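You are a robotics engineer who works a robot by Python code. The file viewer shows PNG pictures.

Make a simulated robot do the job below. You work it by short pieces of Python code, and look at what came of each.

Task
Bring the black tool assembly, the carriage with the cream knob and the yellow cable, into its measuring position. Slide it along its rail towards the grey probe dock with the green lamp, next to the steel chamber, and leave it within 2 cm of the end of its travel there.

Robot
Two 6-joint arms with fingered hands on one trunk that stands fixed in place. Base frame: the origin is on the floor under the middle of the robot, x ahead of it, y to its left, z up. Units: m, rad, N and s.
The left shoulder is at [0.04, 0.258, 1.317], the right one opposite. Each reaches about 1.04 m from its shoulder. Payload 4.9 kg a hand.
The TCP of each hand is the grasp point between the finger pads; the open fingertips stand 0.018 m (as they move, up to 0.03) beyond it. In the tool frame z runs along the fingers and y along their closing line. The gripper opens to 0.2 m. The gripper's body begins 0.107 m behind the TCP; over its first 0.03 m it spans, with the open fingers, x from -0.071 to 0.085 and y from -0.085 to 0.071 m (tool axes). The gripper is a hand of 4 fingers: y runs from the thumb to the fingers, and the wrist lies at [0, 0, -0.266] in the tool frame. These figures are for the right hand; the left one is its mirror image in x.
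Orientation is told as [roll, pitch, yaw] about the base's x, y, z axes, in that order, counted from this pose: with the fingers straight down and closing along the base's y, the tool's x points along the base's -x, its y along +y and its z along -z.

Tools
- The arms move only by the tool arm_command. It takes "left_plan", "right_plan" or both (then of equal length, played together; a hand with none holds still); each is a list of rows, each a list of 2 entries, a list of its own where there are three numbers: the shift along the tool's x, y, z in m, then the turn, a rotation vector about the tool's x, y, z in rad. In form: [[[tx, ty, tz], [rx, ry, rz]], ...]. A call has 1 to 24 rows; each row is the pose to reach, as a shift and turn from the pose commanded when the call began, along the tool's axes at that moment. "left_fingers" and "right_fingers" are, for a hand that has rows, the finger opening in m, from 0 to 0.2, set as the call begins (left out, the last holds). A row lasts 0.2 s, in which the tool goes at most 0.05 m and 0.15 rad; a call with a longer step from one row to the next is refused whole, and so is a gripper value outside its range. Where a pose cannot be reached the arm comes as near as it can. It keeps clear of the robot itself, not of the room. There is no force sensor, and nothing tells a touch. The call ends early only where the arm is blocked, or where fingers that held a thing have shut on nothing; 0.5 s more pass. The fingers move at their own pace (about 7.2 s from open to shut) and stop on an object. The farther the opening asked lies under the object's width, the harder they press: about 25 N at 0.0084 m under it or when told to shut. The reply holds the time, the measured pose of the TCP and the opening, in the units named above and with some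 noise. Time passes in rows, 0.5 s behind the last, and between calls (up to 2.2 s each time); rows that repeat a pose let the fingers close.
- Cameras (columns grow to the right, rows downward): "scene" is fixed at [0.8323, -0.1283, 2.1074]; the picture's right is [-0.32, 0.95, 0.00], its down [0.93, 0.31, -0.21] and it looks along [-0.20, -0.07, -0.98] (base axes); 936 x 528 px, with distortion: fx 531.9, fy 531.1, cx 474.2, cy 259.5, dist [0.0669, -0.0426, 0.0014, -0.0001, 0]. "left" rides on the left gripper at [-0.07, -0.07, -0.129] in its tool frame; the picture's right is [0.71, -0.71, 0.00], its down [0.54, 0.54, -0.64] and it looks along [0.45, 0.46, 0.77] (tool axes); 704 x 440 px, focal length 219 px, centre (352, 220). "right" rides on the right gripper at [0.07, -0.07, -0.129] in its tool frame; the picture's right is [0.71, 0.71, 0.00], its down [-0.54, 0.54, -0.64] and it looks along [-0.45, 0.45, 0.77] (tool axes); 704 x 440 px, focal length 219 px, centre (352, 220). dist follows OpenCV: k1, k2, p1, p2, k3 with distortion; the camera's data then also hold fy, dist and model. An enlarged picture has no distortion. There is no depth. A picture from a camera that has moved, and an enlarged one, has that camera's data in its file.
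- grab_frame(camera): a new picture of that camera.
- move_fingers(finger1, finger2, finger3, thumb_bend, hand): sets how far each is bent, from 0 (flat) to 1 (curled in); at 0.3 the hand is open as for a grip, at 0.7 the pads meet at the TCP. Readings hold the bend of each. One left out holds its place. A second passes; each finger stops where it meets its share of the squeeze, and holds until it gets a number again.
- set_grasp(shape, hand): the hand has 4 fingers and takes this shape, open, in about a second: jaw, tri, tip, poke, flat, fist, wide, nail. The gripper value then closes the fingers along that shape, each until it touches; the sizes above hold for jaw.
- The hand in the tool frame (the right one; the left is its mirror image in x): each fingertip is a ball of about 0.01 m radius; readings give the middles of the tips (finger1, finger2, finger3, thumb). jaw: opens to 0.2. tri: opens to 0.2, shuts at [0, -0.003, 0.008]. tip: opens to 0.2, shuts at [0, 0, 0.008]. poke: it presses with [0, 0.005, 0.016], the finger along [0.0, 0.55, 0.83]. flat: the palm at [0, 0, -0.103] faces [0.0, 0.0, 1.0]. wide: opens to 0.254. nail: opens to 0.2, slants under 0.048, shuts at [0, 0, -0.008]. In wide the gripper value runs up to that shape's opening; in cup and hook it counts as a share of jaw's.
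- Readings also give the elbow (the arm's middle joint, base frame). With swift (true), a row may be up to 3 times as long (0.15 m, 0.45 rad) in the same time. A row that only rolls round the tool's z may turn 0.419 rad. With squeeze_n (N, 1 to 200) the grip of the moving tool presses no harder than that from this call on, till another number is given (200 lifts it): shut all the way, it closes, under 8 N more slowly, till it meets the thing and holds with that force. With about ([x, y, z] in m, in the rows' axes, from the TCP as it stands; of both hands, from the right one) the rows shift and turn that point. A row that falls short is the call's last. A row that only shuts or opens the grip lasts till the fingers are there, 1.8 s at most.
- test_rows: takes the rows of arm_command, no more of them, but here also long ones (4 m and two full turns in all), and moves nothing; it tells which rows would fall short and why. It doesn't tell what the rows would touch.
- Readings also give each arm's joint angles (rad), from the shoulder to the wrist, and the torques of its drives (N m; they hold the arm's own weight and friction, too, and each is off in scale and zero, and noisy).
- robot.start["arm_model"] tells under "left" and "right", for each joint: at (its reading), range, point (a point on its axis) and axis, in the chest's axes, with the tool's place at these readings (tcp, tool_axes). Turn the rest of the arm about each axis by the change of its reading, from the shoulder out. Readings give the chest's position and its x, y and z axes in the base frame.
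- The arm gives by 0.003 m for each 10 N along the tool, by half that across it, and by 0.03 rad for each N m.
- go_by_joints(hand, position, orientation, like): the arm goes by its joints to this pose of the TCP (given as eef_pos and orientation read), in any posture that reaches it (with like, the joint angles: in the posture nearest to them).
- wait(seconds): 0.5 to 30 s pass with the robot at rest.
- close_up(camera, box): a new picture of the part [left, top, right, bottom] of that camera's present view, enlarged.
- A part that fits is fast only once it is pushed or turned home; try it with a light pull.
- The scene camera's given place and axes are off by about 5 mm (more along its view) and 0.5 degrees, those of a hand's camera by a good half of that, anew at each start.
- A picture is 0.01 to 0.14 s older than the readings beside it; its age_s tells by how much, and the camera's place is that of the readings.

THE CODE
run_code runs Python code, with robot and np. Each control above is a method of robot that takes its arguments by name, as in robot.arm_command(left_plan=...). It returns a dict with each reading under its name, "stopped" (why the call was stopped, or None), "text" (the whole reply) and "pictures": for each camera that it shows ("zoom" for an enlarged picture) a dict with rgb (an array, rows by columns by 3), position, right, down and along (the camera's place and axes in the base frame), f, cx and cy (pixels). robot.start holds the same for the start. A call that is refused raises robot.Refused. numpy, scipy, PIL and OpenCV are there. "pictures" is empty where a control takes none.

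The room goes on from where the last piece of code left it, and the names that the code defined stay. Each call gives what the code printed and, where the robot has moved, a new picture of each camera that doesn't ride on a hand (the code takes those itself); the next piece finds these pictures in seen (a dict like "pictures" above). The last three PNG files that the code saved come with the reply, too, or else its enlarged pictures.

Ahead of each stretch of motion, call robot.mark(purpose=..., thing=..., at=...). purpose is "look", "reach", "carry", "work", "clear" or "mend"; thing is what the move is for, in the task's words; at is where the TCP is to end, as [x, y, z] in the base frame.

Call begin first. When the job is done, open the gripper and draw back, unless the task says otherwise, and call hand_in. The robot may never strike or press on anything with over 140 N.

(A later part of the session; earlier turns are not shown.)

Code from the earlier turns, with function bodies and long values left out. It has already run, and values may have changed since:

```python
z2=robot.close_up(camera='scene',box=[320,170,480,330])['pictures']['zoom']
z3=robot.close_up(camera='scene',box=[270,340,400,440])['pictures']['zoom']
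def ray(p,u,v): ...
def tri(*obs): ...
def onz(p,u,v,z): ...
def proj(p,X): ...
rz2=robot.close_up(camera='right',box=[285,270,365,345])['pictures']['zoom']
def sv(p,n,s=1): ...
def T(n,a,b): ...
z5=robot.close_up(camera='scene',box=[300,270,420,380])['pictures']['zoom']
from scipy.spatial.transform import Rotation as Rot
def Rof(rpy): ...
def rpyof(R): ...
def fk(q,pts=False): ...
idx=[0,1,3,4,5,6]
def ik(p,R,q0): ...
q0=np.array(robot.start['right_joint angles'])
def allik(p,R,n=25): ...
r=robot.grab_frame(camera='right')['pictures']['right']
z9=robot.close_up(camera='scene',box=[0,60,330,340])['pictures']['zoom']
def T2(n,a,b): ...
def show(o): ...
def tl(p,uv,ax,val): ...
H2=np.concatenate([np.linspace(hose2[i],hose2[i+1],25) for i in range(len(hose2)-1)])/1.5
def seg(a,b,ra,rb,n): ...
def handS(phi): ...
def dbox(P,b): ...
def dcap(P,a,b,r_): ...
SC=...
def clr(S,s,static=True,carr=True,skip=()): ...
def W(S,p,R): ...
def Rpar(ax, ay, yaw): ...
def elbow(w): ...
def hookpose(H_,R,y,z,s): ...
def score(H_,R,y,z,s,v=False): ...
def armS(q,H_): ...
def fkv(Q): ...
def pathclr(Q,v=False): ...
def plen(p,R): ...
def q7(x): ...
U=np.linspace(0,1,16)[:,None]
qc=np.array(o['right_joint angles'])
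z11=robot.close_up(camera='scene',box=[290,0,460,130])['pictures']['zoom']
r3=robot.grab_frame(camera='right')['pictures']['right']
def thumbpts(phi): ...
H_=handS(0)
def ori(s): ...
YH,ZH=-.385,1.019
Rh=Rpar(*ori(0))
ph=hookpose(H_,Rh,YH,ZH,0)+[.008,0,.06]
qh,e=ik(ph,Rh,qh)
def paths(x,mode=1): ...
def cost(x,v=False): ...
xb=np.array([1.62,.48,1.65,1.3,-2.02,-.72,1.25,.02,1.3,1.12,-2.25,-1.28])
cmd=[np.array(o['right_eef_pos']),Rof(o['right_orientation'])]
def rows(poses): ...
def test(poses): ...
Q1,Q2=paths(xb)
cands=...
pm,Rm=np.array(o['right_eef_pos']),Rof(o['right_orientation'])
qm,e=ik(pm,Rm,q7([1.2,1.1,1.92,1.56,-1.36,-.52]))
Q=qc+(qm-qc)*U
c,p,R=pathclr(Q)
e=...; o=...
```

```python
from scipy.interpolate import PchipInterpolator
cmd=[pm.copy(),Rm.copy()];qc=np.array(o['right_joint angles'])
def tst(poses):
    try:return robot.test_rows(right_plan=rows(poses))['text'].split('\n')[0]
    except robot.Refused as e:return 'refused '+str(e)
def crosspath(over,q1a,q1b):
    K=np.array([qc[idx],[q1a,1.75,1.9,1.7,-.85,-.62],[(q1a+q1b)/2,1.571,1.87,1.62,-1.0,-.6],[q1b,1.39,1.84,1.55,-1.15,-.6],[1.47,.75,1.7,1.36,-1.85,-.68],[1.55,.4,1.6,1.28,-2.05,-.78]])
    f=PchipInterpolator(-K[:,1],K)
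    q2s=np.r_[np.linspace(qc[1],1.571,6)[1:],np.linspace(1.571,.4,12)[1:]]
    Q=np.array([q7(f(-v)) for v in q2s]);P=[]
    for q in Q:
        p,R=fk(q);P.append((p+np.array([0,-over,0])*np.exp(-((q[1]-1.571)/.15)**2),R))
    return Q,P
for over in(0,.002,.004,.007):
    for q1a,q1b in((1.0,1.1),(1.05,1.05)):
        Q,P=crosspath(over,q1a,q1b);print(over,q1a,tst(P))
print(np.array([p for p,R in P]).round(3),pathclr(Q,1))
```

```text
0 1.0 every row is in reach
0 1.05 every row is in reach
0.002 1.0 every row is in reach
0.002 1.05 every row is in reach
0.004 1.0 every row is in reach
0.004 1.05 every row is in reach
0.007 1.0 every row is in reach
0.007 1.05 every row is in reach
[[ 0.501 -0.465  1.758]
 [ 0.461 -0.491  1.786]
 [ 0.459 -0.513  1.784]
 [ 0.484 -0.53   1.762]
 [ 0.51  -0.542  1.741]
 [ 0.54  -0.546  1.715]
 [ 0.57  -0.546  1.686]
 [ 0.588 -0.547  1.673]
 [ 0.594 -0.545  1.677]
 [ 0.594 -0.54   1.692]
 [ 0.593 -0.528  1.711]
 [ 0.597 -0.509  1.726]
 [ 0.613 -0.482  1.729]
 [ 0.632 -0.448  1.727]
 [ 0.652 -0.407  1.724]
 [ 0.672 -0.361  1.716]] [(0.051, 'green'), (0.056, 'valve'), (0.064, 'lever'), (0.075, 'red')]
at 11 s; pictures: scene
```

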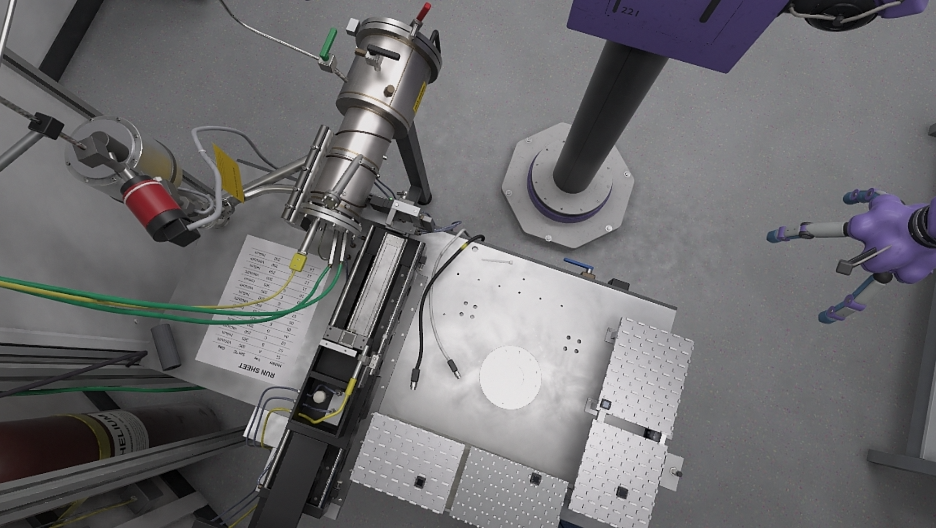

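```python
def fullpath(q1a,q1b,over=.002):
    K=np.array([qc[idx],[q1a,1.75,1.9,1.7,-.85,-.62],[(q1a+q1b)/2,1.571,1.87,1.62,-1.03,-.6],[q1b,1.39,1.84,1.55,-1.2,-.6],[1.45,.75,1.7,1.36,-1.85,-.68],[1.5,.42,1.58,1.28,-2.07,-.8],[1.36,.14,1.22,1.1,-2.15,-1.15],qh[idx]])
    t=np.r_[0,np.cumsum(np.linalg.norm(np.diff(K[:,1:3],axis=0),axis=1))]
    Q=np.array([q7(x) for x in PchipInterpolator(t,K)(np.linspace(0,t[-1],600))])
    p,R,_=fkv(Q);p=p+np.outer(np.exp(-((Q[:,1]-1.571)/.15)**2),[0,-over,0])
    st=np.max([np.linalg.norm(np.diff(p,axis=0),axis=1)/.045,np.linalg.norm(Rot.from_matrix(R[1:]@R[:-1].transpose(0,2,1)).as_rotvec(),axis=1)/.135,np.abs(np.diff(Q,axis=0)).max(1)/.12],0)
    cs=np.r_[0,np.cumsum(st)];n=int(np.ceil(cs[-1]));I=[min(np.searchsorted(cs,v),599) for v in np.linspace(0,cs[-1],n+1)[1:]]
    return Q[I],[(p[i],R[i]) for i in I]
for a,b_ in((.85,1.0),(.88,1.0),(.92,1.0),(.95,1.05)):
    Q,P=fullpath(a,b_);print(a,b_,len(P),min(p[0] for p,R in P).round(3),pathclr(Q,1),tst(P[:14]+P[14:-1:3]+P[-1:]))
```

```text
0.85 1.0 31 0.544 [(0.037, 'bar'), (0.04, 'probe'), (0.041, 'nut'), (0.045, 'cross')] every row is in reach
0.88 1.0 31 0.533 [(0.037, 'bar'), (0.04, 'probe'), (0.041, 'nut'), (0.045, 'cross')] every row is in reach
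0.92 1.0 31 0.516 [(0.037, 'bar'), (0.04, 'probe'), (0.041, 'nut'), (0.045, 'cross')] every row is in reach
0.95 1.05 31 0.504 [(0.037, 'bar'), (0.04, 'probe'), (0.041, 'nut'), (0.045, 'cross')] every row is in reach
at 11 s; pictures: scene
```

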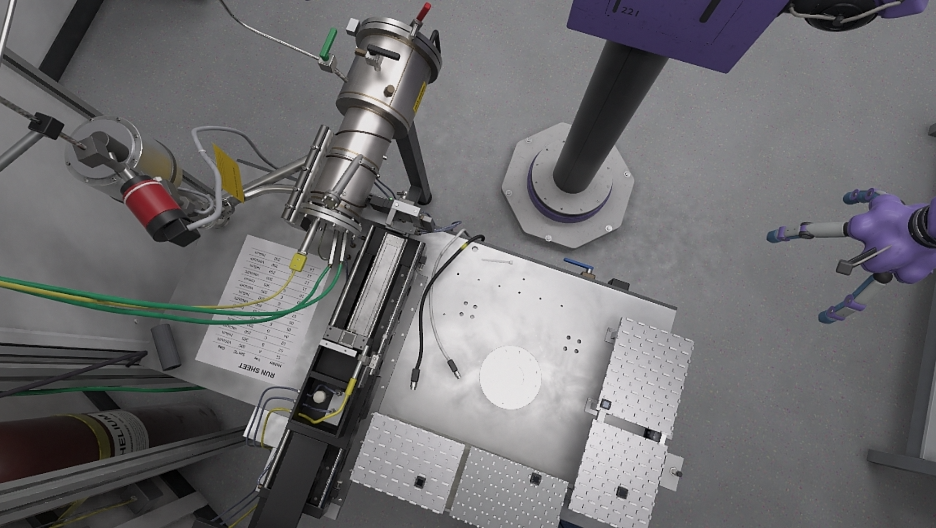

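```python
Q,P=fullpath(.9,1.0)
def go(poses,**k):
    global o
    o=robot.arm_command(right_plan=rows(poses),**k)
    cmd[0],cmd[1]=poses[-1][0].copy(),poses[-1][1].copy()
    show(o);print('err',(np.array(o['right_eef_pos'])-cmd[0]).round(4),Rot.from_matrix(Rof(o['right_orientation'])@cmd[1].T).as_rotvec().round(3))
print(tst(P[:14]+P[14:-1:3]+P[-1:]))
robot.mark(purpose='reach',thing='black tool assembly (carriage)',at=(ph-[0,0,.06]).round(3).tolist())
go(P[:9]);print('planned',Q[8].round(2))
```

```text
every row is in reach
{'stopped': None, 'time_s': 12.8, 'right_eef_pos': [0.5937, -0.5512, 1.6614], 'right_orientation': [1.68, -1.246, -1.683], 'right_finger_gap': 0.0897, 'right_shape': 'fingers', 'right_bend': [0.75, 0.75, 0.75, 0.37], 'right_fingertips': [[0.0345, 0.0008, -0.0388], [-0.0006, 0.0347, -0.0393], [-0.0333, 0.0009, -0.0388], [0.0003, -0.0875, 0.0086]], 'right_joint angles': [0.595, 1.953, 0.0, 1.803, 1.707, -0.602, -0.635], 'right_joint torques': [9.24, 19.02, 1.49, -5.13, -0.86, 1.23, -0.18], 'right_elbow': [-0.0102, -0.604, 1.451], "right joints allow a turn about the tool's z of": [3.491, -2.269]}
err [-0.0006  0.0001 -0.0014] [-0.001  0.002  0.001]
planned [ 1.13  1.19  0.    1.8   1.49 -1.41 -0.61]
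at 13 s; pictures: scene
```

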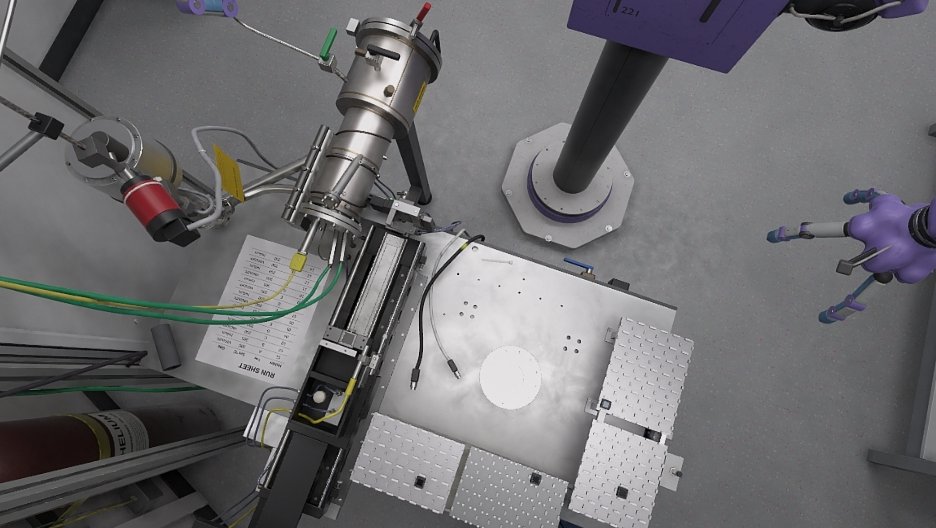

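```python
r4=robot.grab_frame(camera='right')['pictures']['right'];sv(r4,'a.png',2)
print('block',tri((z9,158/1.5,188/1.5),(r3,185/2,287/2)))
print('green valve body',tri((z11,445/1.5,441/1.5),(r,568/2,14/2)),tri((z11,532/1.5,488/1.5),(r,638/2,12/2)))
for uv in((283,3),(310,120),(330,210),(322,3),(340,120)):
    print(uv,min((tri((z9,*h),(r3,uv[0]/2,uv[1]/2)) for h in H2),key=lambda t:abs(t[1][0])))
qc=np.array(o['right_joint angles'])
```

```text
block (array([ 0.6841, -0.5865,  1.705 ]), [0.0831, 0.0831])
green valve body (array([ 0.3539, -0.5909,  1.1148]), [0.0024, 0.0024]) (array([ 0.3429, -0.5731,  1.0782]), [0.0024, 0.0024])
(283, 3) (array([ 0.855 , -0.6044,  1.6769]), [0.069, 0.069])
(310, 120) (array([ 0.8386, -0.5839,  1.7146]), [0.0843, 0.0843])
(330, 210) (array([ 0.8223, -0.5653,  1.7464]), [0.0982, 0.0982])
(322, 3) (array([ 0.8608, -0.5954,  1.6772]), [0.0604, 0.0604])
(340, 120) (array([ 0.8439, -0.5761,  1.7166]), [0.0775, 0.0775])
at 13 s; pictures: a.png
```

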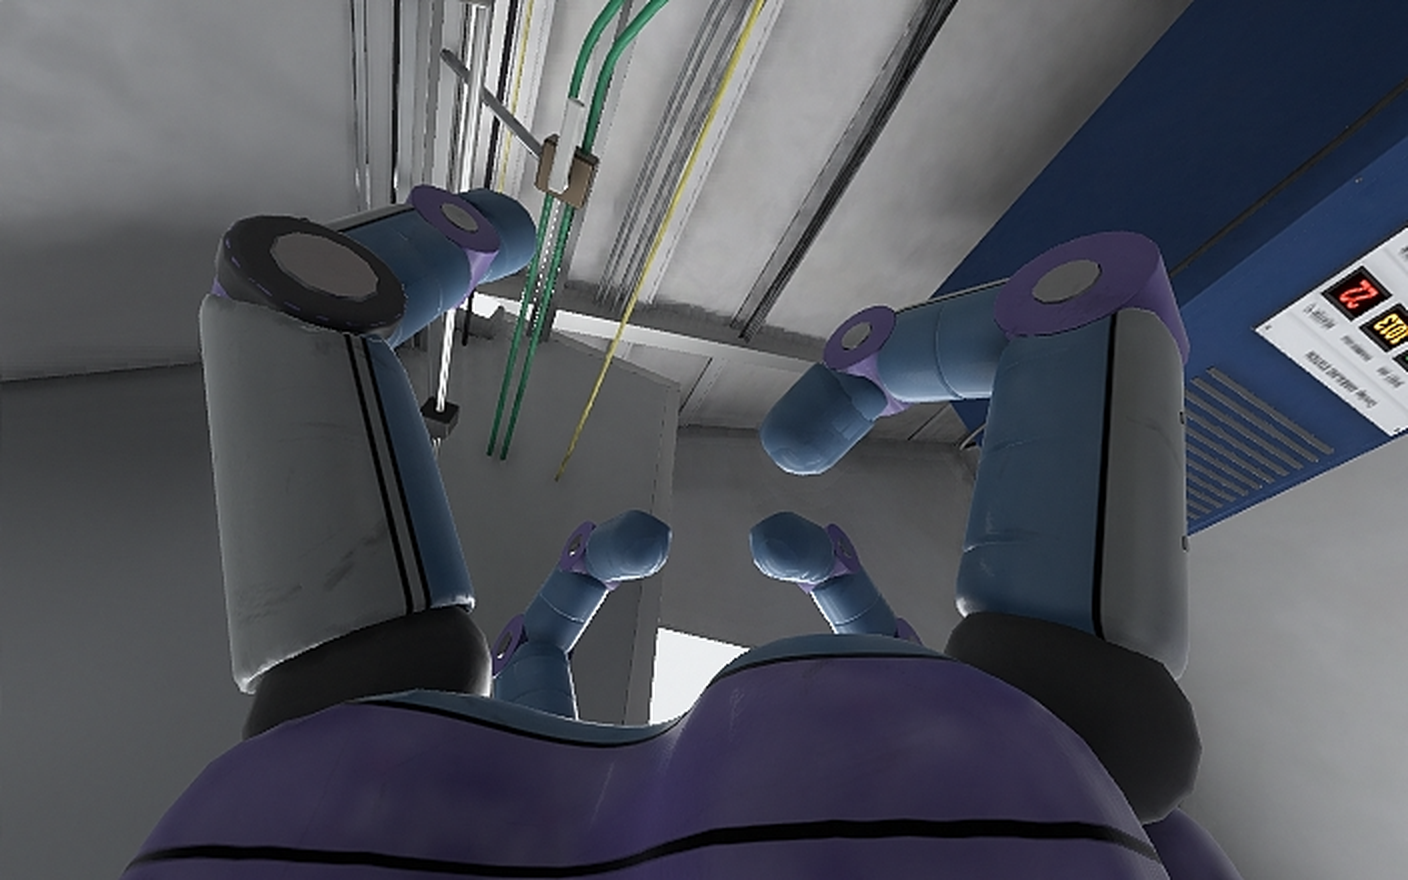

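```python
def T3(n,a,b):print(n,tri((r3,a[0]/2,a[1]/2),(r4,b[0]/2,b[1]/2)))
T3('block',(188,283),(440,415));T3('yellow top',(454,379),(557,480));T3('panel',(1200,100),(1253,328))
def online(pa,uv,pb,a,b):return min((tri((pa,*uv),(pb,*h)) for h in np.linspace(a,b,200)),key=lambda t:t[1][0])
print('rod',online(r3,(25,0),r4,(238,5),(221,202)))
print('hose',online(r3,(161,1),r4,(298,60),(252,230)))
for uv in((655,3),(615,45),(578,180)):print('hose low',online(r4,(uv[0]/2,uv[1]/2),z9,(-400,330),(433,473)))
print('rod low',tri((z9,5/1.5,95/1.5),(r4,238,5)))
def jac(q):
    p,R=fk(q);J=np.zeros((6,6))
    for j,i in enumerate(idx):
        d=q.copy();d[i]+=1e-5;pp,RR=fk(d);J[:,j]=np.r_[pp-p,Rot.from_matrix(RR@R.T).as_rotvec()]/1e-5
    return p,R,J
def sim(q,poses,lam,it,w=.3,bias=0):
    q=q.copy();pp,RR=fk(q);out=[]
    for p1,R1 in poses:
        for u in(.5,1):
            pt=pp+(p1-pp)*u;Rt=Rot.from_rotvec(Rot.from_matrix(R1@RR.T).as_rotvec()*u).as_matrix()@RR
            for k in range(it):
                p,R,J=jac(q);e=np.r_[pt-p,w*Rot.from_matrix(Rt@R.T).as_rotvec()];J[3:]*=w
                Ji=J.T@np.linalg.inv(J@J.T+lam**2*np.eye(6))
                q[idx]+=np.clip(Ji@e+(np.eye(6)-Ji@J)@(bias*(q0-q)[idx]),-.1,.1)
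        pp,RR=p1,R1;out.append(q[1])
    return np.array(out)
qprev=np.array([0.639,2.039,0,1.927,1.857,-.351,-.695])
for lam,it,bias in((.01,5,0),(.03,5,0),(.05,5,0),(.03,10,.05),(.01,10,.05),(.05,10,.1)):print(lam,it,bias,sim(qprev,P[:9],lam,it,bias=bias).round(2))
```

```text
block (array([ 0.7128, -0.6827,  1.8327]), [0.0002, 0.0002])
yellow top (array([ 0.8976, -0.5861,  2.0812]), [0.0008, 0.0008])
panel (array([1.1377, 0.3408, 1.476 ]), [0.0025, 0.0025])
rod (array([ 0.7316, -0.6919,  1.7162]), [0.0001, 0.0001])
hose (array([ 0.9099, -0.664 ,  1.7353]), [0.0001, 0.0001])
hose low (array([ 0.8956, -0.6449,  1.5662]), [0.0003, 0.0003])
hose low (array([ 0.8995, -0.663 ,  1.5993]), [0.0002, 0.0002])
hose low (array([ 0.9032, -0.6644,  1.6981]), [0.0001, 0.0001])
rod low (array([ 0.7198, -0.6882,  1.6003]), [0.0024, 0.0024])
0.01 5 0 [1.98 1.92 1.85 1.76 1.64 1.58 1.43 1.3  1.19]
0.03 5 0 [1.98 1.92 1.85 1.77 1.67 1.62 1.65 1.84 1.95]
0.05 5 0 [1.98 1.92 1.85 1.78 1.7  1.65 1.65 1.8  1.95]
0.03 10 0.05 [1.97 1.92 1.86 1.8  1.74 1.73 1.77 1.85 1.95]
0.01 10 0.05 [1.98 1.92 1.85 1.77 1.67 1.65 1.72 1.84 1.95]
0.05 10 0.1 [2.04 1.97 1.92 1.88 1.85 1.84 1.86 1.91 1.98]
at 13 s; pictures: none, as the robot has not moved
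```

```python
SC['rod']=([.72,-.69,1.5],[.715,-.685,2.1],.025);SC['hoseup']=([.877,-.56,1.39],[.9,-.6,2.],.02)
def cross(qs,K,over,c0=1.62,wd=.22,js=.1):
    K=np.array([qs[idx]]+K);t=np.r_[0,np.cumsum(np.linalg.norm(np.diff(K[:,:3],axis=0),axis=1))]
    Q=np.array([q7(x) for x in PchipInterpolator(t,K)(np.linspace(0,t[-1],600))])
    p,R,J=fkv(Q);fa=J[5]-J[3];fa/=np.linalg.norm(fa,axis=1)[:,None]
    p=p-fa*(over*np.exp(-((Q[:,1]-c0)/wd)**4)*np.minimum(1,np.arange(600)/20))[:,None]
    st=np.max([np.linalg.norm(np.diff(p,axis=0),axis=1)/.045,np.linalg.norm(Rot.from_matrix(R[1:]@R[:-1].transpose(0,2,1)).as_rotvec(),axis=1)/.135,np.abs(np.diff(Q,axis=0)).max(1)/js],0)
    cs=np.r_[0,np.cumsum(st)];n=int(np.ceil(cs[-1]));I=[min(np.searchsorted(cs,v),599) for v in np.linspace(0,cs[-1],n+1)[1:]]
    return Q[I],[(p[i],R[i]) for i in I]
K=[[1.1,1.85,1.8,1.6,-1.1,-.6],[1.15,1.57,1.77,1.55,-1.25,-.6],[1.17,1.3,1.74,1.5,-1.4,-.6],[1.3,1.1,1.68,1.45,-1.6,-.62]]
for over in(.004,.008,.012,.018):
    Q,P=cross(qc,K,over,1.55,.25);print(over,len(P),tst(P),pathclr(Q,1)[:2])
    for lam,it,bias in((.03,5,0),(.05,5,0),(.05,2,0),(.03,10,.05),(.01,10,.05),(.05,10,.1)):print('  ',lam,it,bias,sim(qc,P,lam,it,bias=bias).round(2))
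print(np.array([p for p,R in P]).round(2))
```

```text
0.004 14 right hand would fall short: row 8, 9, 10 (row 8: the arm can't take that pose from this posture; short by 0.009 m and 0.017 rad; another posture of the arm reaches the last pose) [(0.071, 'green'), (0.082, 'red')]
   0.03 5 0 [1.95 1.95 1.94 1.92 1.9  1.85 1.74 1.6  1.57 1.56 1.49 1.29 1.18 1.1 ]
   0.05 5 0 [1.95 1.95 1.94 1.92 1.9  1.86 1.75 1.64 1.57 1.55 1.5  1.31 1.19 1.1 ]
   0.05 2 0 [1.96 1.95 1.94 1.93 1.91 1.87 1.78 1.68 1.61 1.56 1.51 1.41 1.22 1.11]
   0.03 10 0.05 [1.95 1.95 1.94 1.93 1.91 1.87 1.79 1.72 1.69 1.7  1.75 1.85 1.95 2.03]
   0.01 10 0.05 [1.95 1.95 1.94 1.92 1.9  1.86 1.74 1.61 1.65 1.61 1.7  1.85 1.96 2.04]
   0.05 10 0.1 [1.98 1.97 1.97 1.96 1.95 1.93 1.87 1.83 1.81 1.81 1.83 1.89 1.96 2.02]
0.008 14 right hand would fall short: row 8, 9, 10, 11 (row 8: the arm can't take that pose from this posture; short by 0.023 m and 0.035 rad; another posture of the arm reaches the last pose) [(0.071, 'green'), (0.082, 'red')]
   0.03 5 0 [1.95 1.95 1.94 1.92 1.9  1.85 1.69 1.57 1.57 1.57 1.55 1.31 1.19 1.1 ]
   0.05 5 0 [1.95 1.95 1.94 1.92 1.9  1.85 1.72 1.6  1.56 1.56 1.53 1.36 1.19 1.1 ]
   0.05 2 0 [1.96 1.95 1.94 1.93 1.91 1.87 1.76 1.64 1.57 1.54 1.51 1.41 1.23 1.11]
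   0.03 10 0.05 [1.95 1.95 1.94 1.93 1.91 1.87 1.76 1.68 1.66 1.66 1.71 1.84 1.95 2.03]
   0.01 10 0.05 [1.95 1.95 1.94 1.92 1.9  1.85 1.7  1.63 1.63 1.63 1.62 1.84 1.96 2.04]
   0.05 10 0.1 [1.98 1.97 1.97 1.96 1.95 1.93 1.86 1.81 1.79 1.79 1.81 1.88 1.96 2.02]
0.012 14 right hand would fall short: row 8, 9, 10, 11 (row 8: the arm can't take that pose from this posture; short by 0.031 m and 0.052 rad; another posture of the arm reaches the last pose) [(0.071, 'green'), (0.082, 'red')]
   0.03 5 0 [1.95 1.95 1.94 1.92 1.9  1.84 1.65 1.57 1.57 1.57 1.57 1.34 1.19 1.1 ]
   0.05 5 0 [1.95 1.95 1.94 1.92 1.9  1.85 1.69 1.58 1.56 1.56 1.55 1.41 1.19 1.1 ]
   0.05 2 0 [1.96 1.95 1.94 1.93 1.91 1.87 1.74 1.62 1.56 1.54 1.52 1.44 1.24 1.11]
   0.03 10 0.05 [1.95 1.95 1.94 1.93 1.91 1.87 1.74 1.65 1.64 1.64 1.68 1.83 1.95 2.03]
   0.01 10 0.05 [1.95 1.95 1.94 1.92 1.9  1.85 1.64 1.64 1.64 1.64 1.64 1.82 1.96 2.04]
   0.05 10 0.1 [1.98 1.97 1.97 1.96 1.95 1.92 1.85 1.79 1.77 1.77 1.79 1.88 1.96 2.02]
0.018 14 right hand would fall short: row 7, 8, 9, 10, 11 (row 7: the arm can't take that pose from this posture; short by 0.007 m and 0.0 rad; another posture of the arm reaches the last pose) [(0.071, 'green'), (0.082, 'red')]
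   0.03 5 0 [1.95 1.95 1.94 1.92 1.89 1.84 1.6  1.57 1.57 1.57 1.57 1.39 1.19 1.1 ]
   0.05 5 0 [1.95 1.95 1.94 1.92 1.9  1.84 1.65 1.57 1.57 1.57 1.56 1.46 1.19 1.1 ]
   0.05 2 0 [1.96 1.95 1.94 1.93 1.91 1.86 1.72 1.59 1.56 1.55 1.54 1.47 1.27 1.11]
   0.03 10 0.05 [1.95 1.95 1.94 1.93 1.91 1.86 1.71 1.63 1.62 1.62 1.64 1.82 1.95 2.03]
   0.01 10 0.05 [1.95 1.95 1.94 1.92 1.9  1.84 1.57 1.54 1.54 1.54 1.54 1.35 1.19 1.1 ]
   0.05 10 0.1 [1.98 1.97 1.97 1.96 1.95 1.92 1.83 1.76 1.74 1.74 1.77 1.87 1.96 2.02]
[[ 0.56 -0.56  1.69]
 [ 0.53 -0.57  1.72]
 [ 0.5  -0.59  1.75]
 [ 0.47 -0.6   1.77]
 [ 0.43 -0.62  1.79]
 [ 0.41 -0.63  1.8 ]
 [ 0.41 -0.64  1.78]
 [ 0.43 -0.65  1.75]
 [ 0.46 -0.64  1.74]
 [ 0.49 -0.64  1.72]
 [ 0.53 -0.62  1.7 ]
 [ 0.56 -0.61  1.69]
 [ 0.58 -0.61  1.69]
 [ 0.58 -0.61  1.69]]
at 13 s; pictures: scene
```

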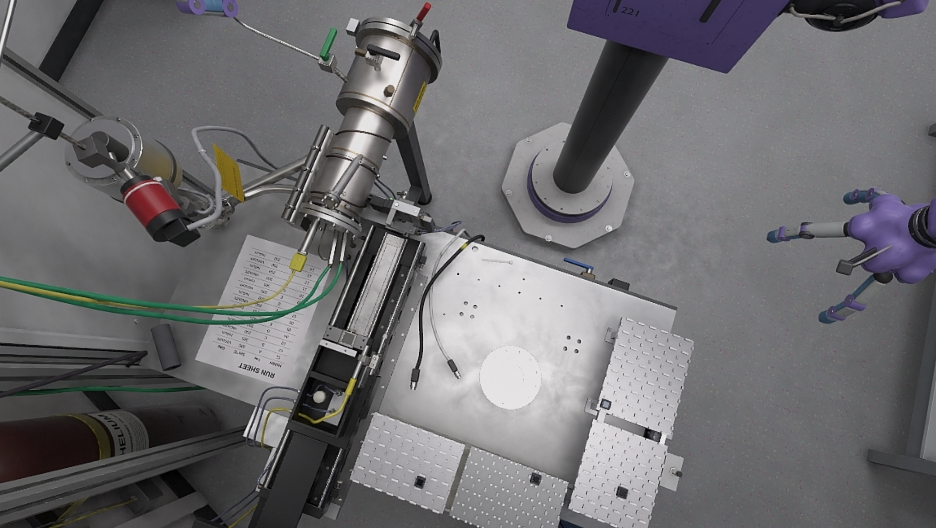

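```python
qm=q7([1.42,1.3,1.85,1.6,-1.6,-.62]);pm,Rm=fk(qm);print(pm,Rm[:,2])
for s in allik(pm,Rm,40):
    Q=qc+(s-qc)*U;c,p,R=pathclr(Q);print(s.round(2),round(dcap(p,p[0],p[-1],0).max(),3),pathclr(Q,1)[:2]);assert c.min()>.03
robot.mark(purpose='mend',thing='arm posture for the black tool assembly',at=pm.round(3).tolist())
o=robot.go_by_joints(hand='right',position=pm.tolist(),orientation=rpyof(Rm).tolist(),like=qm.tolist());show(o)
cmd=[pm.copy(),Rm.copy()];qc=np.array(o['right_joint angles'])
```

```text
[ 0.44179928 -0.56657451  1.77500305] [ 0.97717593 -0.09373398  0.19063354]
[ 1.05  1.84  0.    1.85  1.74 -1.   -0.68] 0.007 [(0.093, 'rod'), (0.134, 'stand')]
[ 1.42  1.3   0.    1.85  1.6  -1.6  -0.62] 0.02 [(0.093, 'rod'), (0.102, 'red')]
[ 1.05  1.84  0.    1.85 -1.93  1.    1.93] 0.153 [(0.093, 'rod'), (0.134, 'stand')]
[ 1.42  1.3   0.    1.85 -2.49  1.6   1.57] 0.192 [(0.093, 'rod'), (0.102, 'red')]
{'stopped': None, 'time_s': 14.9, 'right_eef_pos': [0.442, -0.5665, 1.7745], 'right_orientation': [2.36, -1.297, -2.441], 'right_finger_gap': 0.0897, 'right_shape': 'fingers', 'right_bend': [0.75, 0.75, 0.75, 0.37], 'right_fingertips': [[0.0345, 0.0008, -0.0388], [-0.0006, 0.0347, -0.0393], [-0.0333, 0.0009, -0.0388], [0.0003, -0.0875, 0.0086]], 'right_joint angles': [1.047, 1.848, 0.0, 1.852, 1.738, -0.993, -0.675], 'right_joint torques': [3.6, 12.51, 1.32, -3.51, -1.02, 1.18, -0.19], 'right_elbow': [-0.0293, -0.6143, 1.3951]}
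at 15 s; pictures: scene
```

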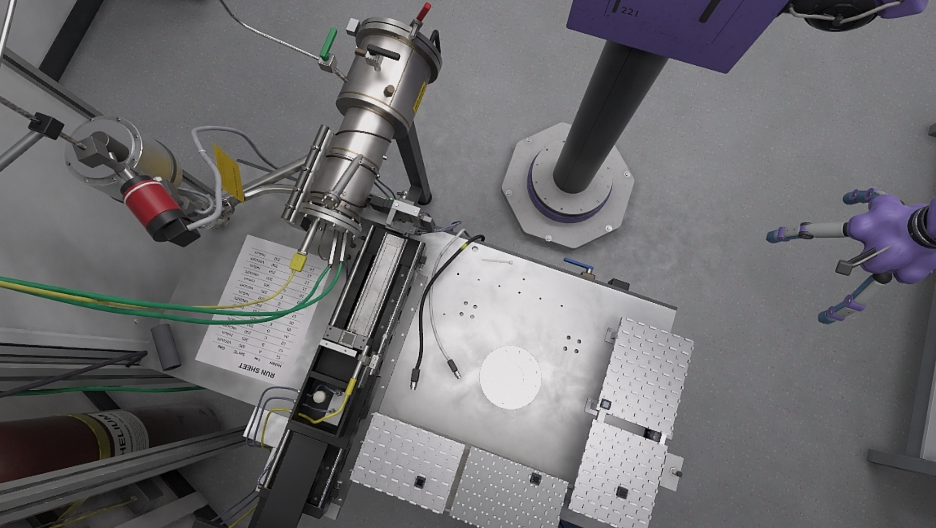

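```python
Q,P=cross(qc,[[1.17,1.571,1.85,1.68,-1.25,-.65]],.003,1.571,.22,.07)
print(len(P),tst(P),np.array([p for p,R in P]).round(3))
robot.mark(purpose='mend',thing='arm posture for the black tool assembly',at=P[-1][0].round(3).tolist())
go(P)
```

```text
4 right hand would fall short: row 3, 4 (row 3: the arm can't take that pose from this posture; short by 0.006 m and 0.0 rad; no clear posture reaches the last pose from here; it does with the tool turned by [0.035, 0.052, -0.244] rad about the base axes) [[ 0.447 -0.57   1.766]
 [ 0.453 -0.572  1.758]
 [ 0.46  -0.572  1.751]
 [ 0.467 -0.57   1.745]]
{'stopped': None, 'time_s': 16.0, 'right_eef_pos': [0.4596, -0.5708, 1.752], 'right_orientation': [2.203, -1.296, -2.264], 'right_finger_gap': 0.0897, 'right_shape': 'fingers', 'right_bend': [0.75, 0.75, 0.75, 0.37], 'right_fingertips': [[0.0345, 0.0008, -0.0388], [-0.0006, 0.0347, -0.0393], [-0.0333, 0.0009, -0.0388], [0.0003, -0.0875, 0.0086]], 'right_joint angles': [1.173, 1.595, 0.0, 1.855, 1.679, -1.243, -0.639], 'right_joint torques': [6.85, 10.27, 1.48, -1.78, -0.99, 1.03, -0.16], 'right_elbow': [0.0448, -0.6326, 1.3494], 'right hand out of reach, approached as far as the arm can': "row 4 (row 4: the arm can't take that pose from this posture; short by 0.01 m and 0.017 rad)", "right joints allow a turn about the tool's z of": [3.665, -2.269]}
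err [-0.0072 -0.001   0.007 ] [-0.002 -0.009 -0.015]
at 16 s; pictures: scene
```

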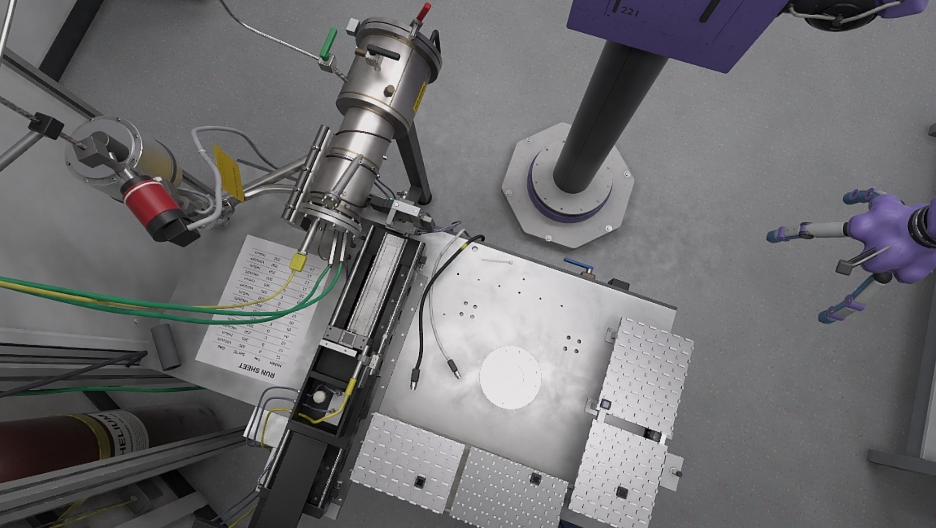

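```python
qc=np.array(o['right_joint angles'])
print(robot.test_rows(right_plan=[[[0,0,0],[0,0,0]]])['text'])
ft=np.array(o['right_fingertips']);print((ft@Rof(o['right_orientation']).T+o['right_eef_pos']).round(3).tolist())
cands=[[1.58,.45,1.6,1.3,-2.02,-.72],[1.55,.5,1.8,1.35,-2.05,-.7],[1.7,.25,1.5,1.2,-2.1,-.8],[1.7,.5,1.8,1.35,-2.1,-.7]]
done=False
for x in cands:
    qm=q7(x);pm,Rm=fk(qm);S=allik(pm,Rm,40);ok=True
    for s in S:
        Q=qc+(s-qc)*U;c,p,R=pathclr(Q);dv=dcap(p,p[0],p[-1],0).max();print(s.round(2),pm.round(2),round(dv,3),pathclr(Q,1)[:2])
        if c.min()<.03 or np.abs(s-qm).max()>.1:ok=False
    if not ok:continue
    try:
        robot.mark(purpose='reach',thing='black tool assembly (carriage)',at=(ph-[0,0,.06]).round(3).tolist())
        o=robot.go_by_joints(hand='right',position=pm.tolist(),orientation=rpyof(Rm).tolist(),like=qm.tolist());show(o);done=True;cmd=[pm.copy(),Rm.copy()];break
    except robot.Refused as e:print('  refused',e)
```

```text
every row is in reach
right fingertips at the last pose, as now bent (base frame): [[0.428, -0.562, 1.714], [0.423, -0.534, 1.754], [0.416, -0.576, 1.779], [0.465, -0.657, 1.735]]
[[0.427, -0.56, 1.713], [0.422, -0.534, 1.754], [0.416, -0.574, 1.778], [0.464, -0.657, 1.734]]
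[ 1.58  0.45  0.    1.6   1.3  -2.02 -0.72] [ 0.65 -0.38  1.74] 0.059 [(0.063, 'green'), (0.063, 'valve')]
{'stopped': None, 'time_s': 20.2, 'right_eef_pos': [0.6525, -0.3813, 1.7391], 'right_orientation': [1.311, -1.402, -1.142], 'right_finger_gap': 0.0897, 'right_shape': 'fingers', 'right_bend': [0.75, 0.75, 0.75, 0.37], 'right_fingertips': [[0.0345, 0.0008, -0.0388], [-0.0006, 0.0347, -0.0393], [-0.0333, 0.0009, -0.0388], [0.0003, -0.0875, 0.0086]], 'right_joint angles': [1.58, 0.447, 0.0, 1.602, 1.295, -2.023, -0.714], 'right_joint torques': [24.05, 0.86, 1.45, 2.19, -0.3, 1.04, -0.21], 'right_elbow': [0.377, -0.4224, 1.3519]}
at 20 s; pictures: scene
```

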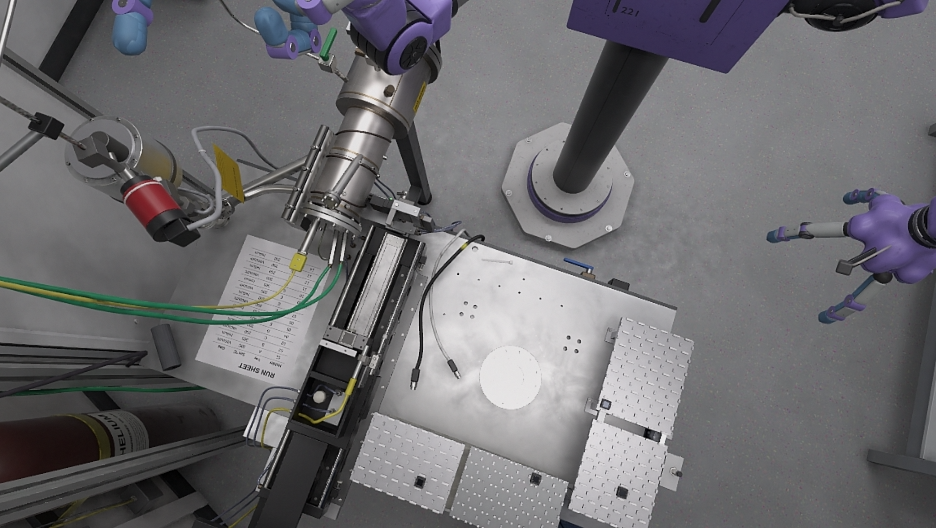

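```python
qc,_=ik(*cmd,np.array(o['right_joint angles']))
V=np.linspace(0,1,600)[:,None]
Q=(1-V)**2*qc+2*V*(1-V)*q7([1.27,.02,1.25,1.1,-2.25,-1.28])+V**2*qh
p,R,_=fkv(Q)
vmax=np.interp(np.linalg.norm(p[1:]-p[-1],axis=1),[0,.12],[.022,.047])
st=np.max([np.linalg.norm(np.diff(p,axis=0),axis=1)/vmax,np.linalg.norm(Rot.from_matrix(R[1:]@R[:-1].transpose(0,2,1)).as_rotvec(),axis=1)/.135],0)
cs=np.r_[0,np.cumsum(st)];n=int(np.ceil(cs[-1]));I=[min(np.searchsorted(cs,v),599) for v in np.linspace(0,cs[-1],n+1)[1:]]
P=[(p[i],R[i]) for i in I];t=tst(P);print(n,t,pathclr(Q[::20],1))
assert 'every' in t and pathclr(Q[::20])[0].min()>.03
go(P)
r5=robot.grab_frame(camera='right')['pictures']['right'];sv(r5,'a.png',2)
z12=robot.close_up(camera='scene',box=[230,280,450,440])['pictures']['zoom'];sv(z12,'b.png',1.5)
```

```text
17 every row is in reach [(0.043, 'gcab'), (0.044, 'redA'), (0.05, 'probe'), (0.052, 'nut')]
{'stopped': None, 'time_s': 24.1, 'right_eef_pos': [0.8567, -0.3093, 1.0839], 'right_orientation': [-0.039, -0.276, 0.478], 'right_finger_gap': 0.0897, 'right_shape': 'fingers', 'right_bend': [0.75, 0.75, 0.75, 0.37], 'right_fingertips': [[0.0345, 0.0008, -0.0388], [-0.0006, 0.0347, -0.0393], [-0.0333, 0.0009, -0.0388], [0.0003, -0.0875, 0.0086]], 'right_joint angles': [1.267, 0.105, 0.0, 0.642, 0.829, -2.033, -1.429], 'right_joint torques': [34.53, 1.83, 1.31, 13.06, -0.3, 0.32, -0.13], 'right_elbow': [0.4008, -0.2976, 1.2367], "right joints allow a turn about the tool's z of": [4.363, -1.571]}
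err [-0.0012 -0.0017  0.0002] [ 0.004 -0.001  0.002]
at 24 s; pictures: scene, a.png, b.png
```

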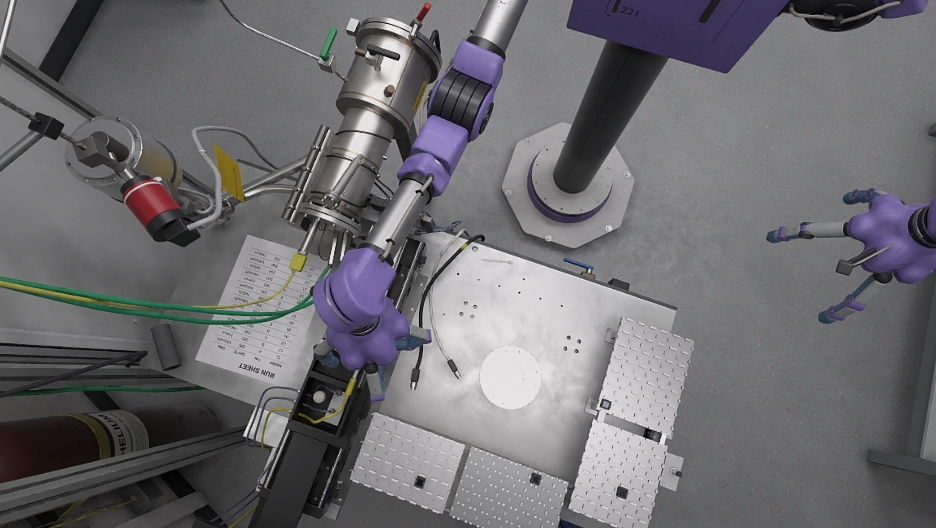

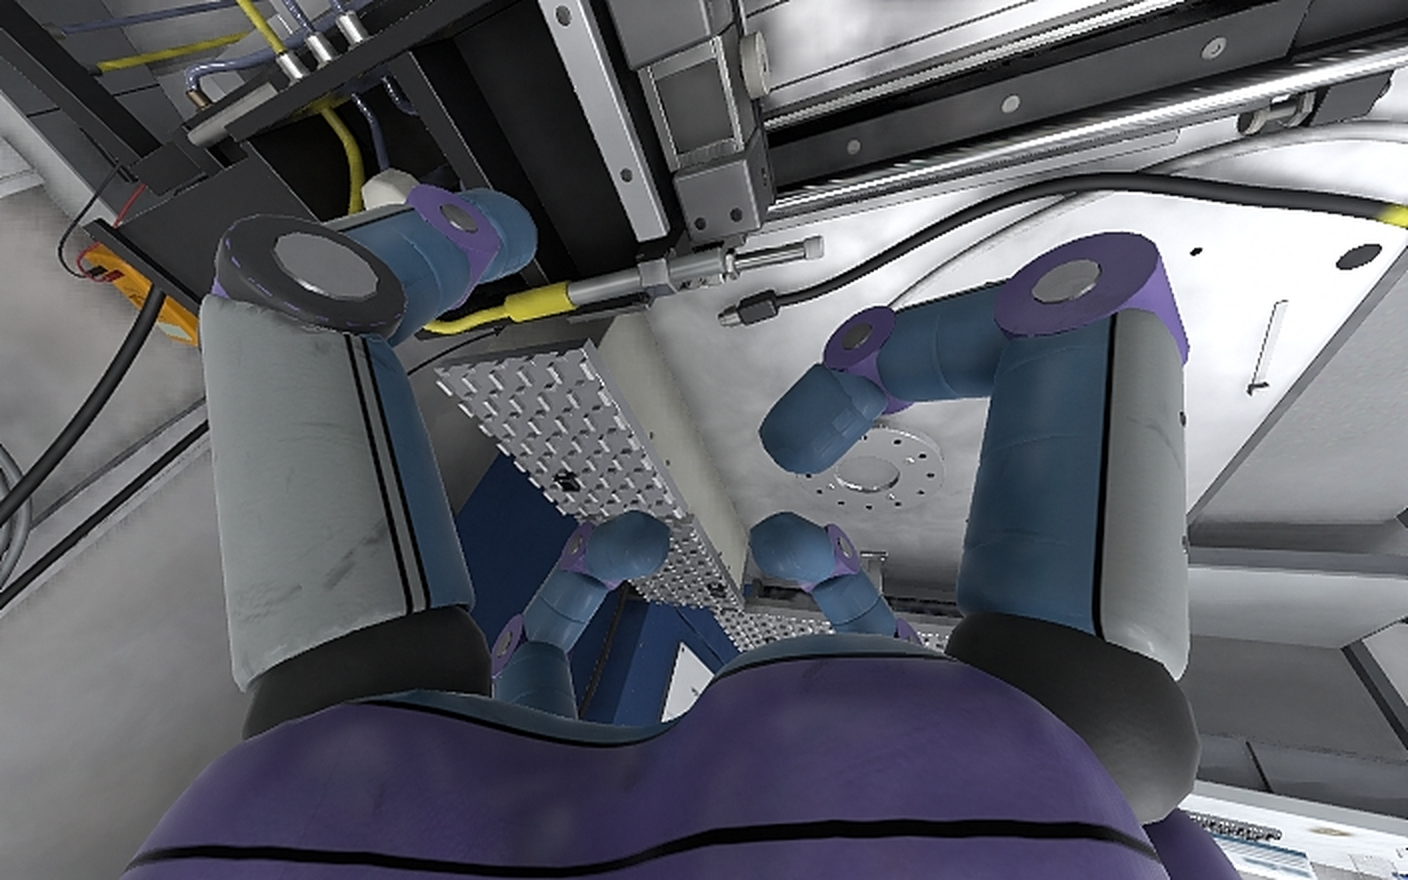

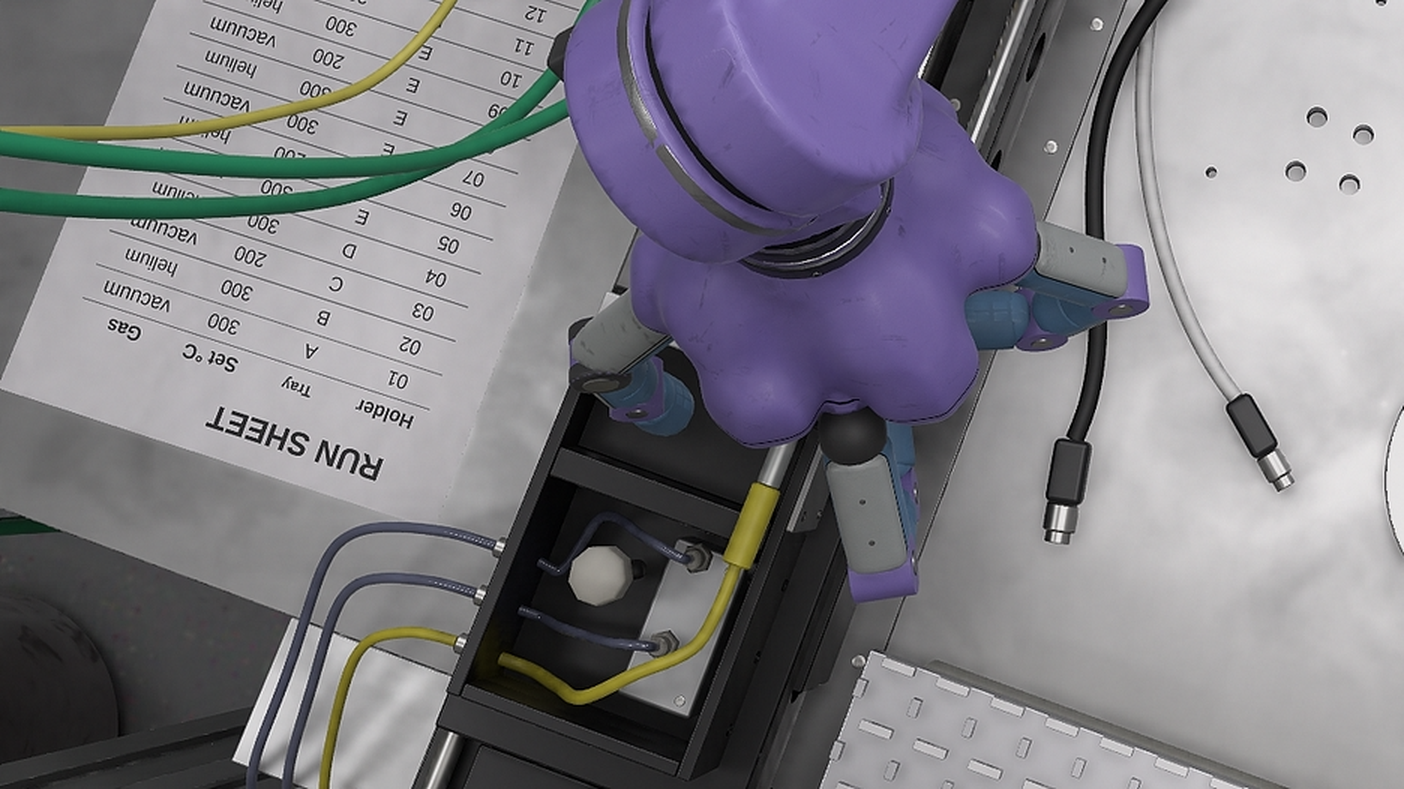

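```python
def T5(n,a,b,c):print(n,'r5+scene',tri((r5,a[0]/2,a[1]/2),b),'r5+r0',tri((r5,a[0]/2,a[1]/2),(c[0],c[1]/2,c[2]/2)) if c else '')
T5('h1',(563,15),(z3,421,22),(rz2,560,404))
T5('h2',(627,176),(z3,519,58),(rz2,733,443))
T5('bar rear right',(638,241),(z3,571,91),(rz2,816,473))
T5('block hole',(736,215),(z3,614,4),(rz2,885,361))
T5('cross front left',(412,49),(z3,345,163),(rz2,453,490))
T5('pin',(819,247),(z5,881/1.5,465/1.5),(rz2,1062,215))
T5('stop bolt',(1246,122),(z2,534,329),None)
T5('bay floor',(455,40),(z3,366,160),None)
T5('tray corner',(587,343),(z3,676,380),(rz2,945,523))
print('thumb',np.array(o['right_eef_pos'])+Rof(o['right_orientation'])@o['right_fingertips'][3])
```

```text
h1 r5+scene (array([ 0.8711, -0.4217,  1.0406]), [0.0005, 0.0005]) r5+r0 (array([ 0.8722, -0.42  ,  1.0365]), [0.0016, 0.0016])
h2 r5+scene (array([ 0.8716, -0.3819,  1.0409]), [0.0006, 0.0006]) r5+r0 (array([ 0.8735, -0.3792,  1.0356]), [0.0013, 0.0013])
bar rear right r5+scene (array([ 0.8775, -0.3602,  1.0392]), [0.0004, 0.0004]) r5+r0 (array([ 0.8802, -0.3571,  1.0344]), [0.0016, 0.0016])
block hole r5+scene (array([ 0.842 , -0.3579,  1.0314]), [0.0001, 0.0001]) r5+r0 (array([ 0.8435, -0.3547,  1.0257]), [0.0011, 0.0011])
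cross front left r5+scene (array([ 0.9291, -0.4314,  1.0317]), [0.0007, 0.0007]) r5+r0 (array([ 0.9272, -0.4293,  1.0323]), [0.0016, 0.0016])
pin r5+scene (array([ 0.8186, -0.3261,  1.0011]), [0.0008, 0.0008]) r5+r0 (array([ 0.8201, -0.3217,  0.9939]), [0.0011, 0.0011])
stop bolt r5+scene (array([ 0.6593, -0.3126,  0.941 ]), [0.0011, 0.0011]) r5+r0 
bay floor r5+scene (array([ 0.9274, -0.4302,  1.0115]), [0.0004, 0.0004]) r5+r0 
tray corner r5+scene (array([ 0.9673, -0.2923,  0.9892]), [0.0012, 0.0012]) r5+r0 (array([ 0.962 , -0.2925,  0.9948]), [0.0022, 0.0022])
thumb [ 0.89807154 -0.38671457  1.07883254]
at 24 s; pictures: none, as the robot has not moved
```

```python
r6=robot.close_up(camera='right',box=[180,0,420,160])['pictures']['zoom']
def svg(p,n,s=1,g=.5):sv(dict(rgb=(255*(p['rgb']/255.)**g).astype(np.uint8)),n,s)
svg(r6,'a.png',2);svg(z3,'b.png',1.5)
```

```text
at 24 s; pictures: a.png, b.png
```

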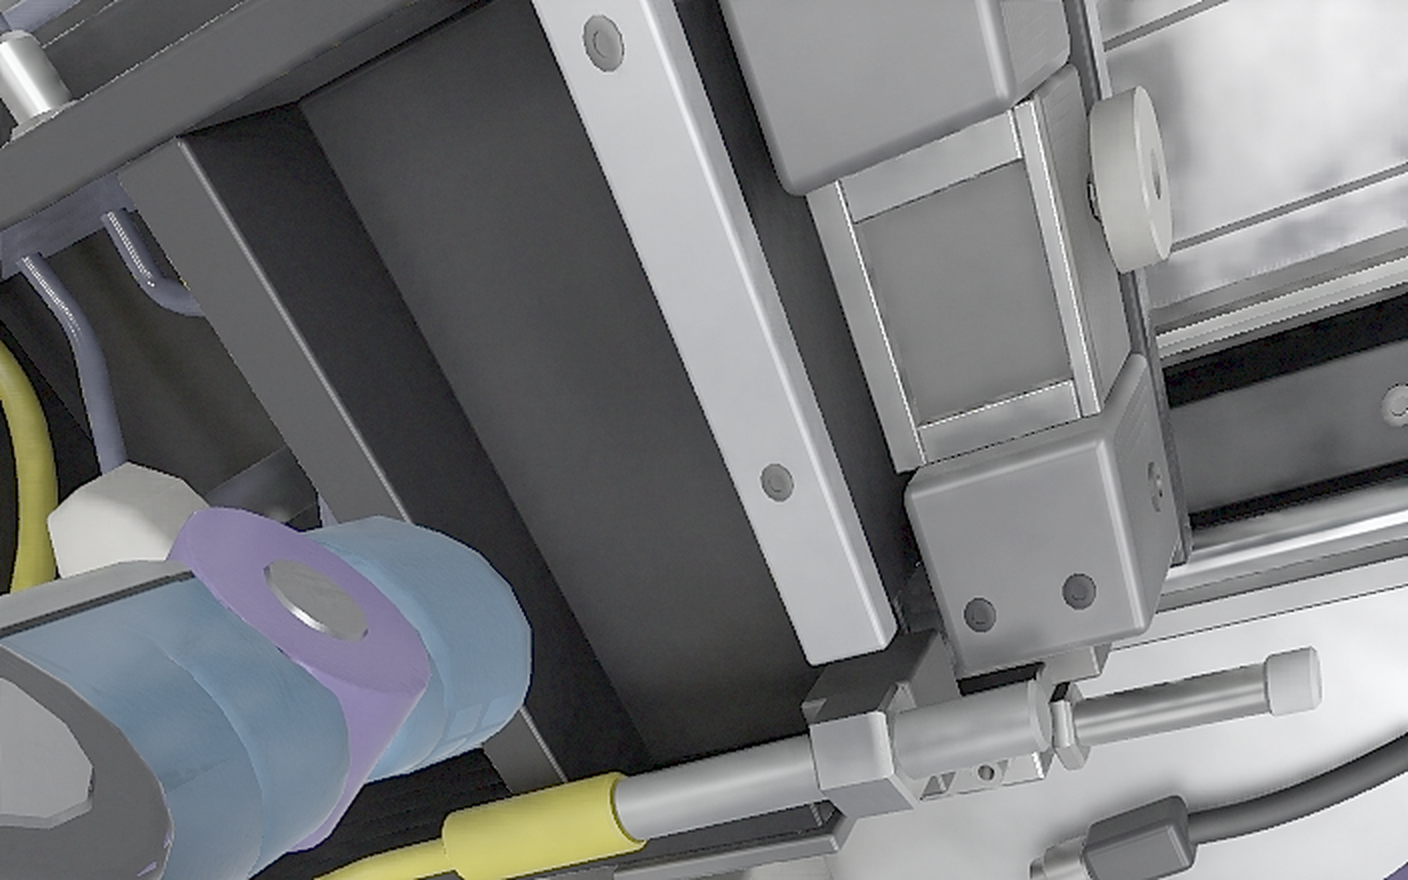

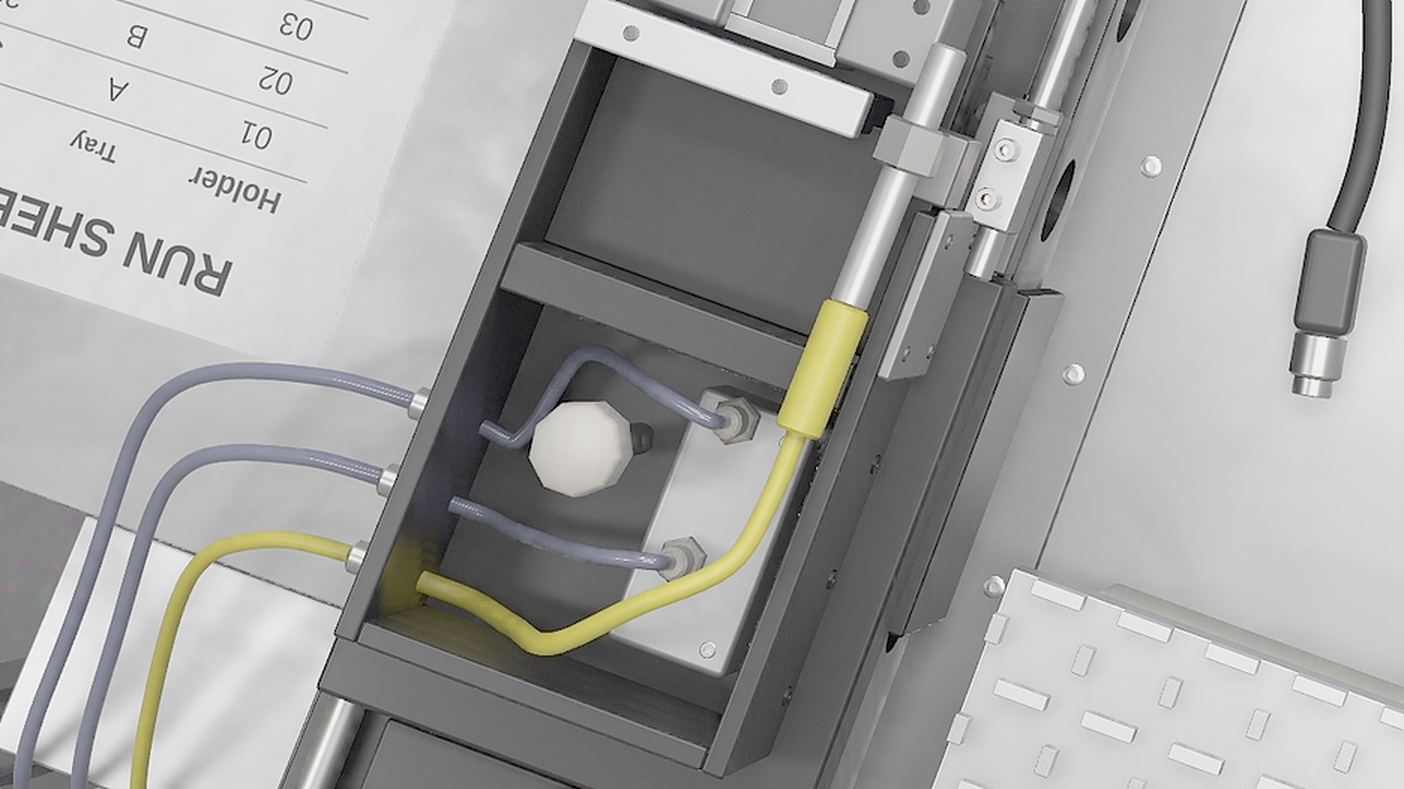

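```python
print(tri((r6,299/2,102/2),(z3,547/1.5,241/1.5)),tri((r6,180/2,137/2),(z3,517/1.5,244/1.5)))
ZH=1.024
def HP(s,dz=0):
    R=Rpar(*ori(s));return hookpose(H_,R,YH,ZH,s)+[0,0,dz],R
P=[HP(-.010,.04),HP(-.011,.025),HP(-.011,.012),HP(-.009,.003),HP(-.005),HP(0),HP(.006),HP(.012),HP(.018)]
print(tst(P))
robot.mark(purpose='work',thing='black tool assembly (carriage)',at=P[-1][0].round(3).tolist())
go(P)
r7=robot.grab_frame(camera='right')['pictures']['right'];sv(r7,'a.png',2)
z13=robot.close_up(camera='scene',box=[270,340,400,440])['pictures']['zoom'];sv(z13,'b.png',1)
```

```text
(array([ 0.9279, -0.4309,  1.0111]), [0.0002, 0.0002]) (array([ 0.9289, -0.4313,  1.0331]), [0.0006, 0.0006])
every row is in reach
{'stopped': None, 'time_s': 26.3, 'right_eef_pos': [0.8385, -0.306, 1.0303], 'right_orientation': [-0.039, -0.265, 0.41], 'right_finger_gap': 0.0834, 'right_shape': 'fingers', 'right_bend': [0.75, 0.75, 0.75, 0.39], 'right_fingertips': [[0.0345, 0.0008, -0.0388], [-0.0006, 0.0347, -0.0393], [-0.0333, 0.0009, -0.0388], [-0.0002, -0.0795, 0.0074]], 'right_joint angles': [1.103, 0.098, 0.0, 0.819, 0.824, -2.054, -1.337], 'right_joint torques': [32.31, 0.85, 1.35, 11.49, 0.2, -0.08, 0.2], 'right_elbow': [0.3878, -0.294, 1.1806], "right joints allow a turn about the tool's z of": [4.189, -1.571]}
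err [ 0.0012 -0.0016  0.0012] [-0.    -0.003  0.012]
at 27 s; pictures: scene, a.png, b.png
```

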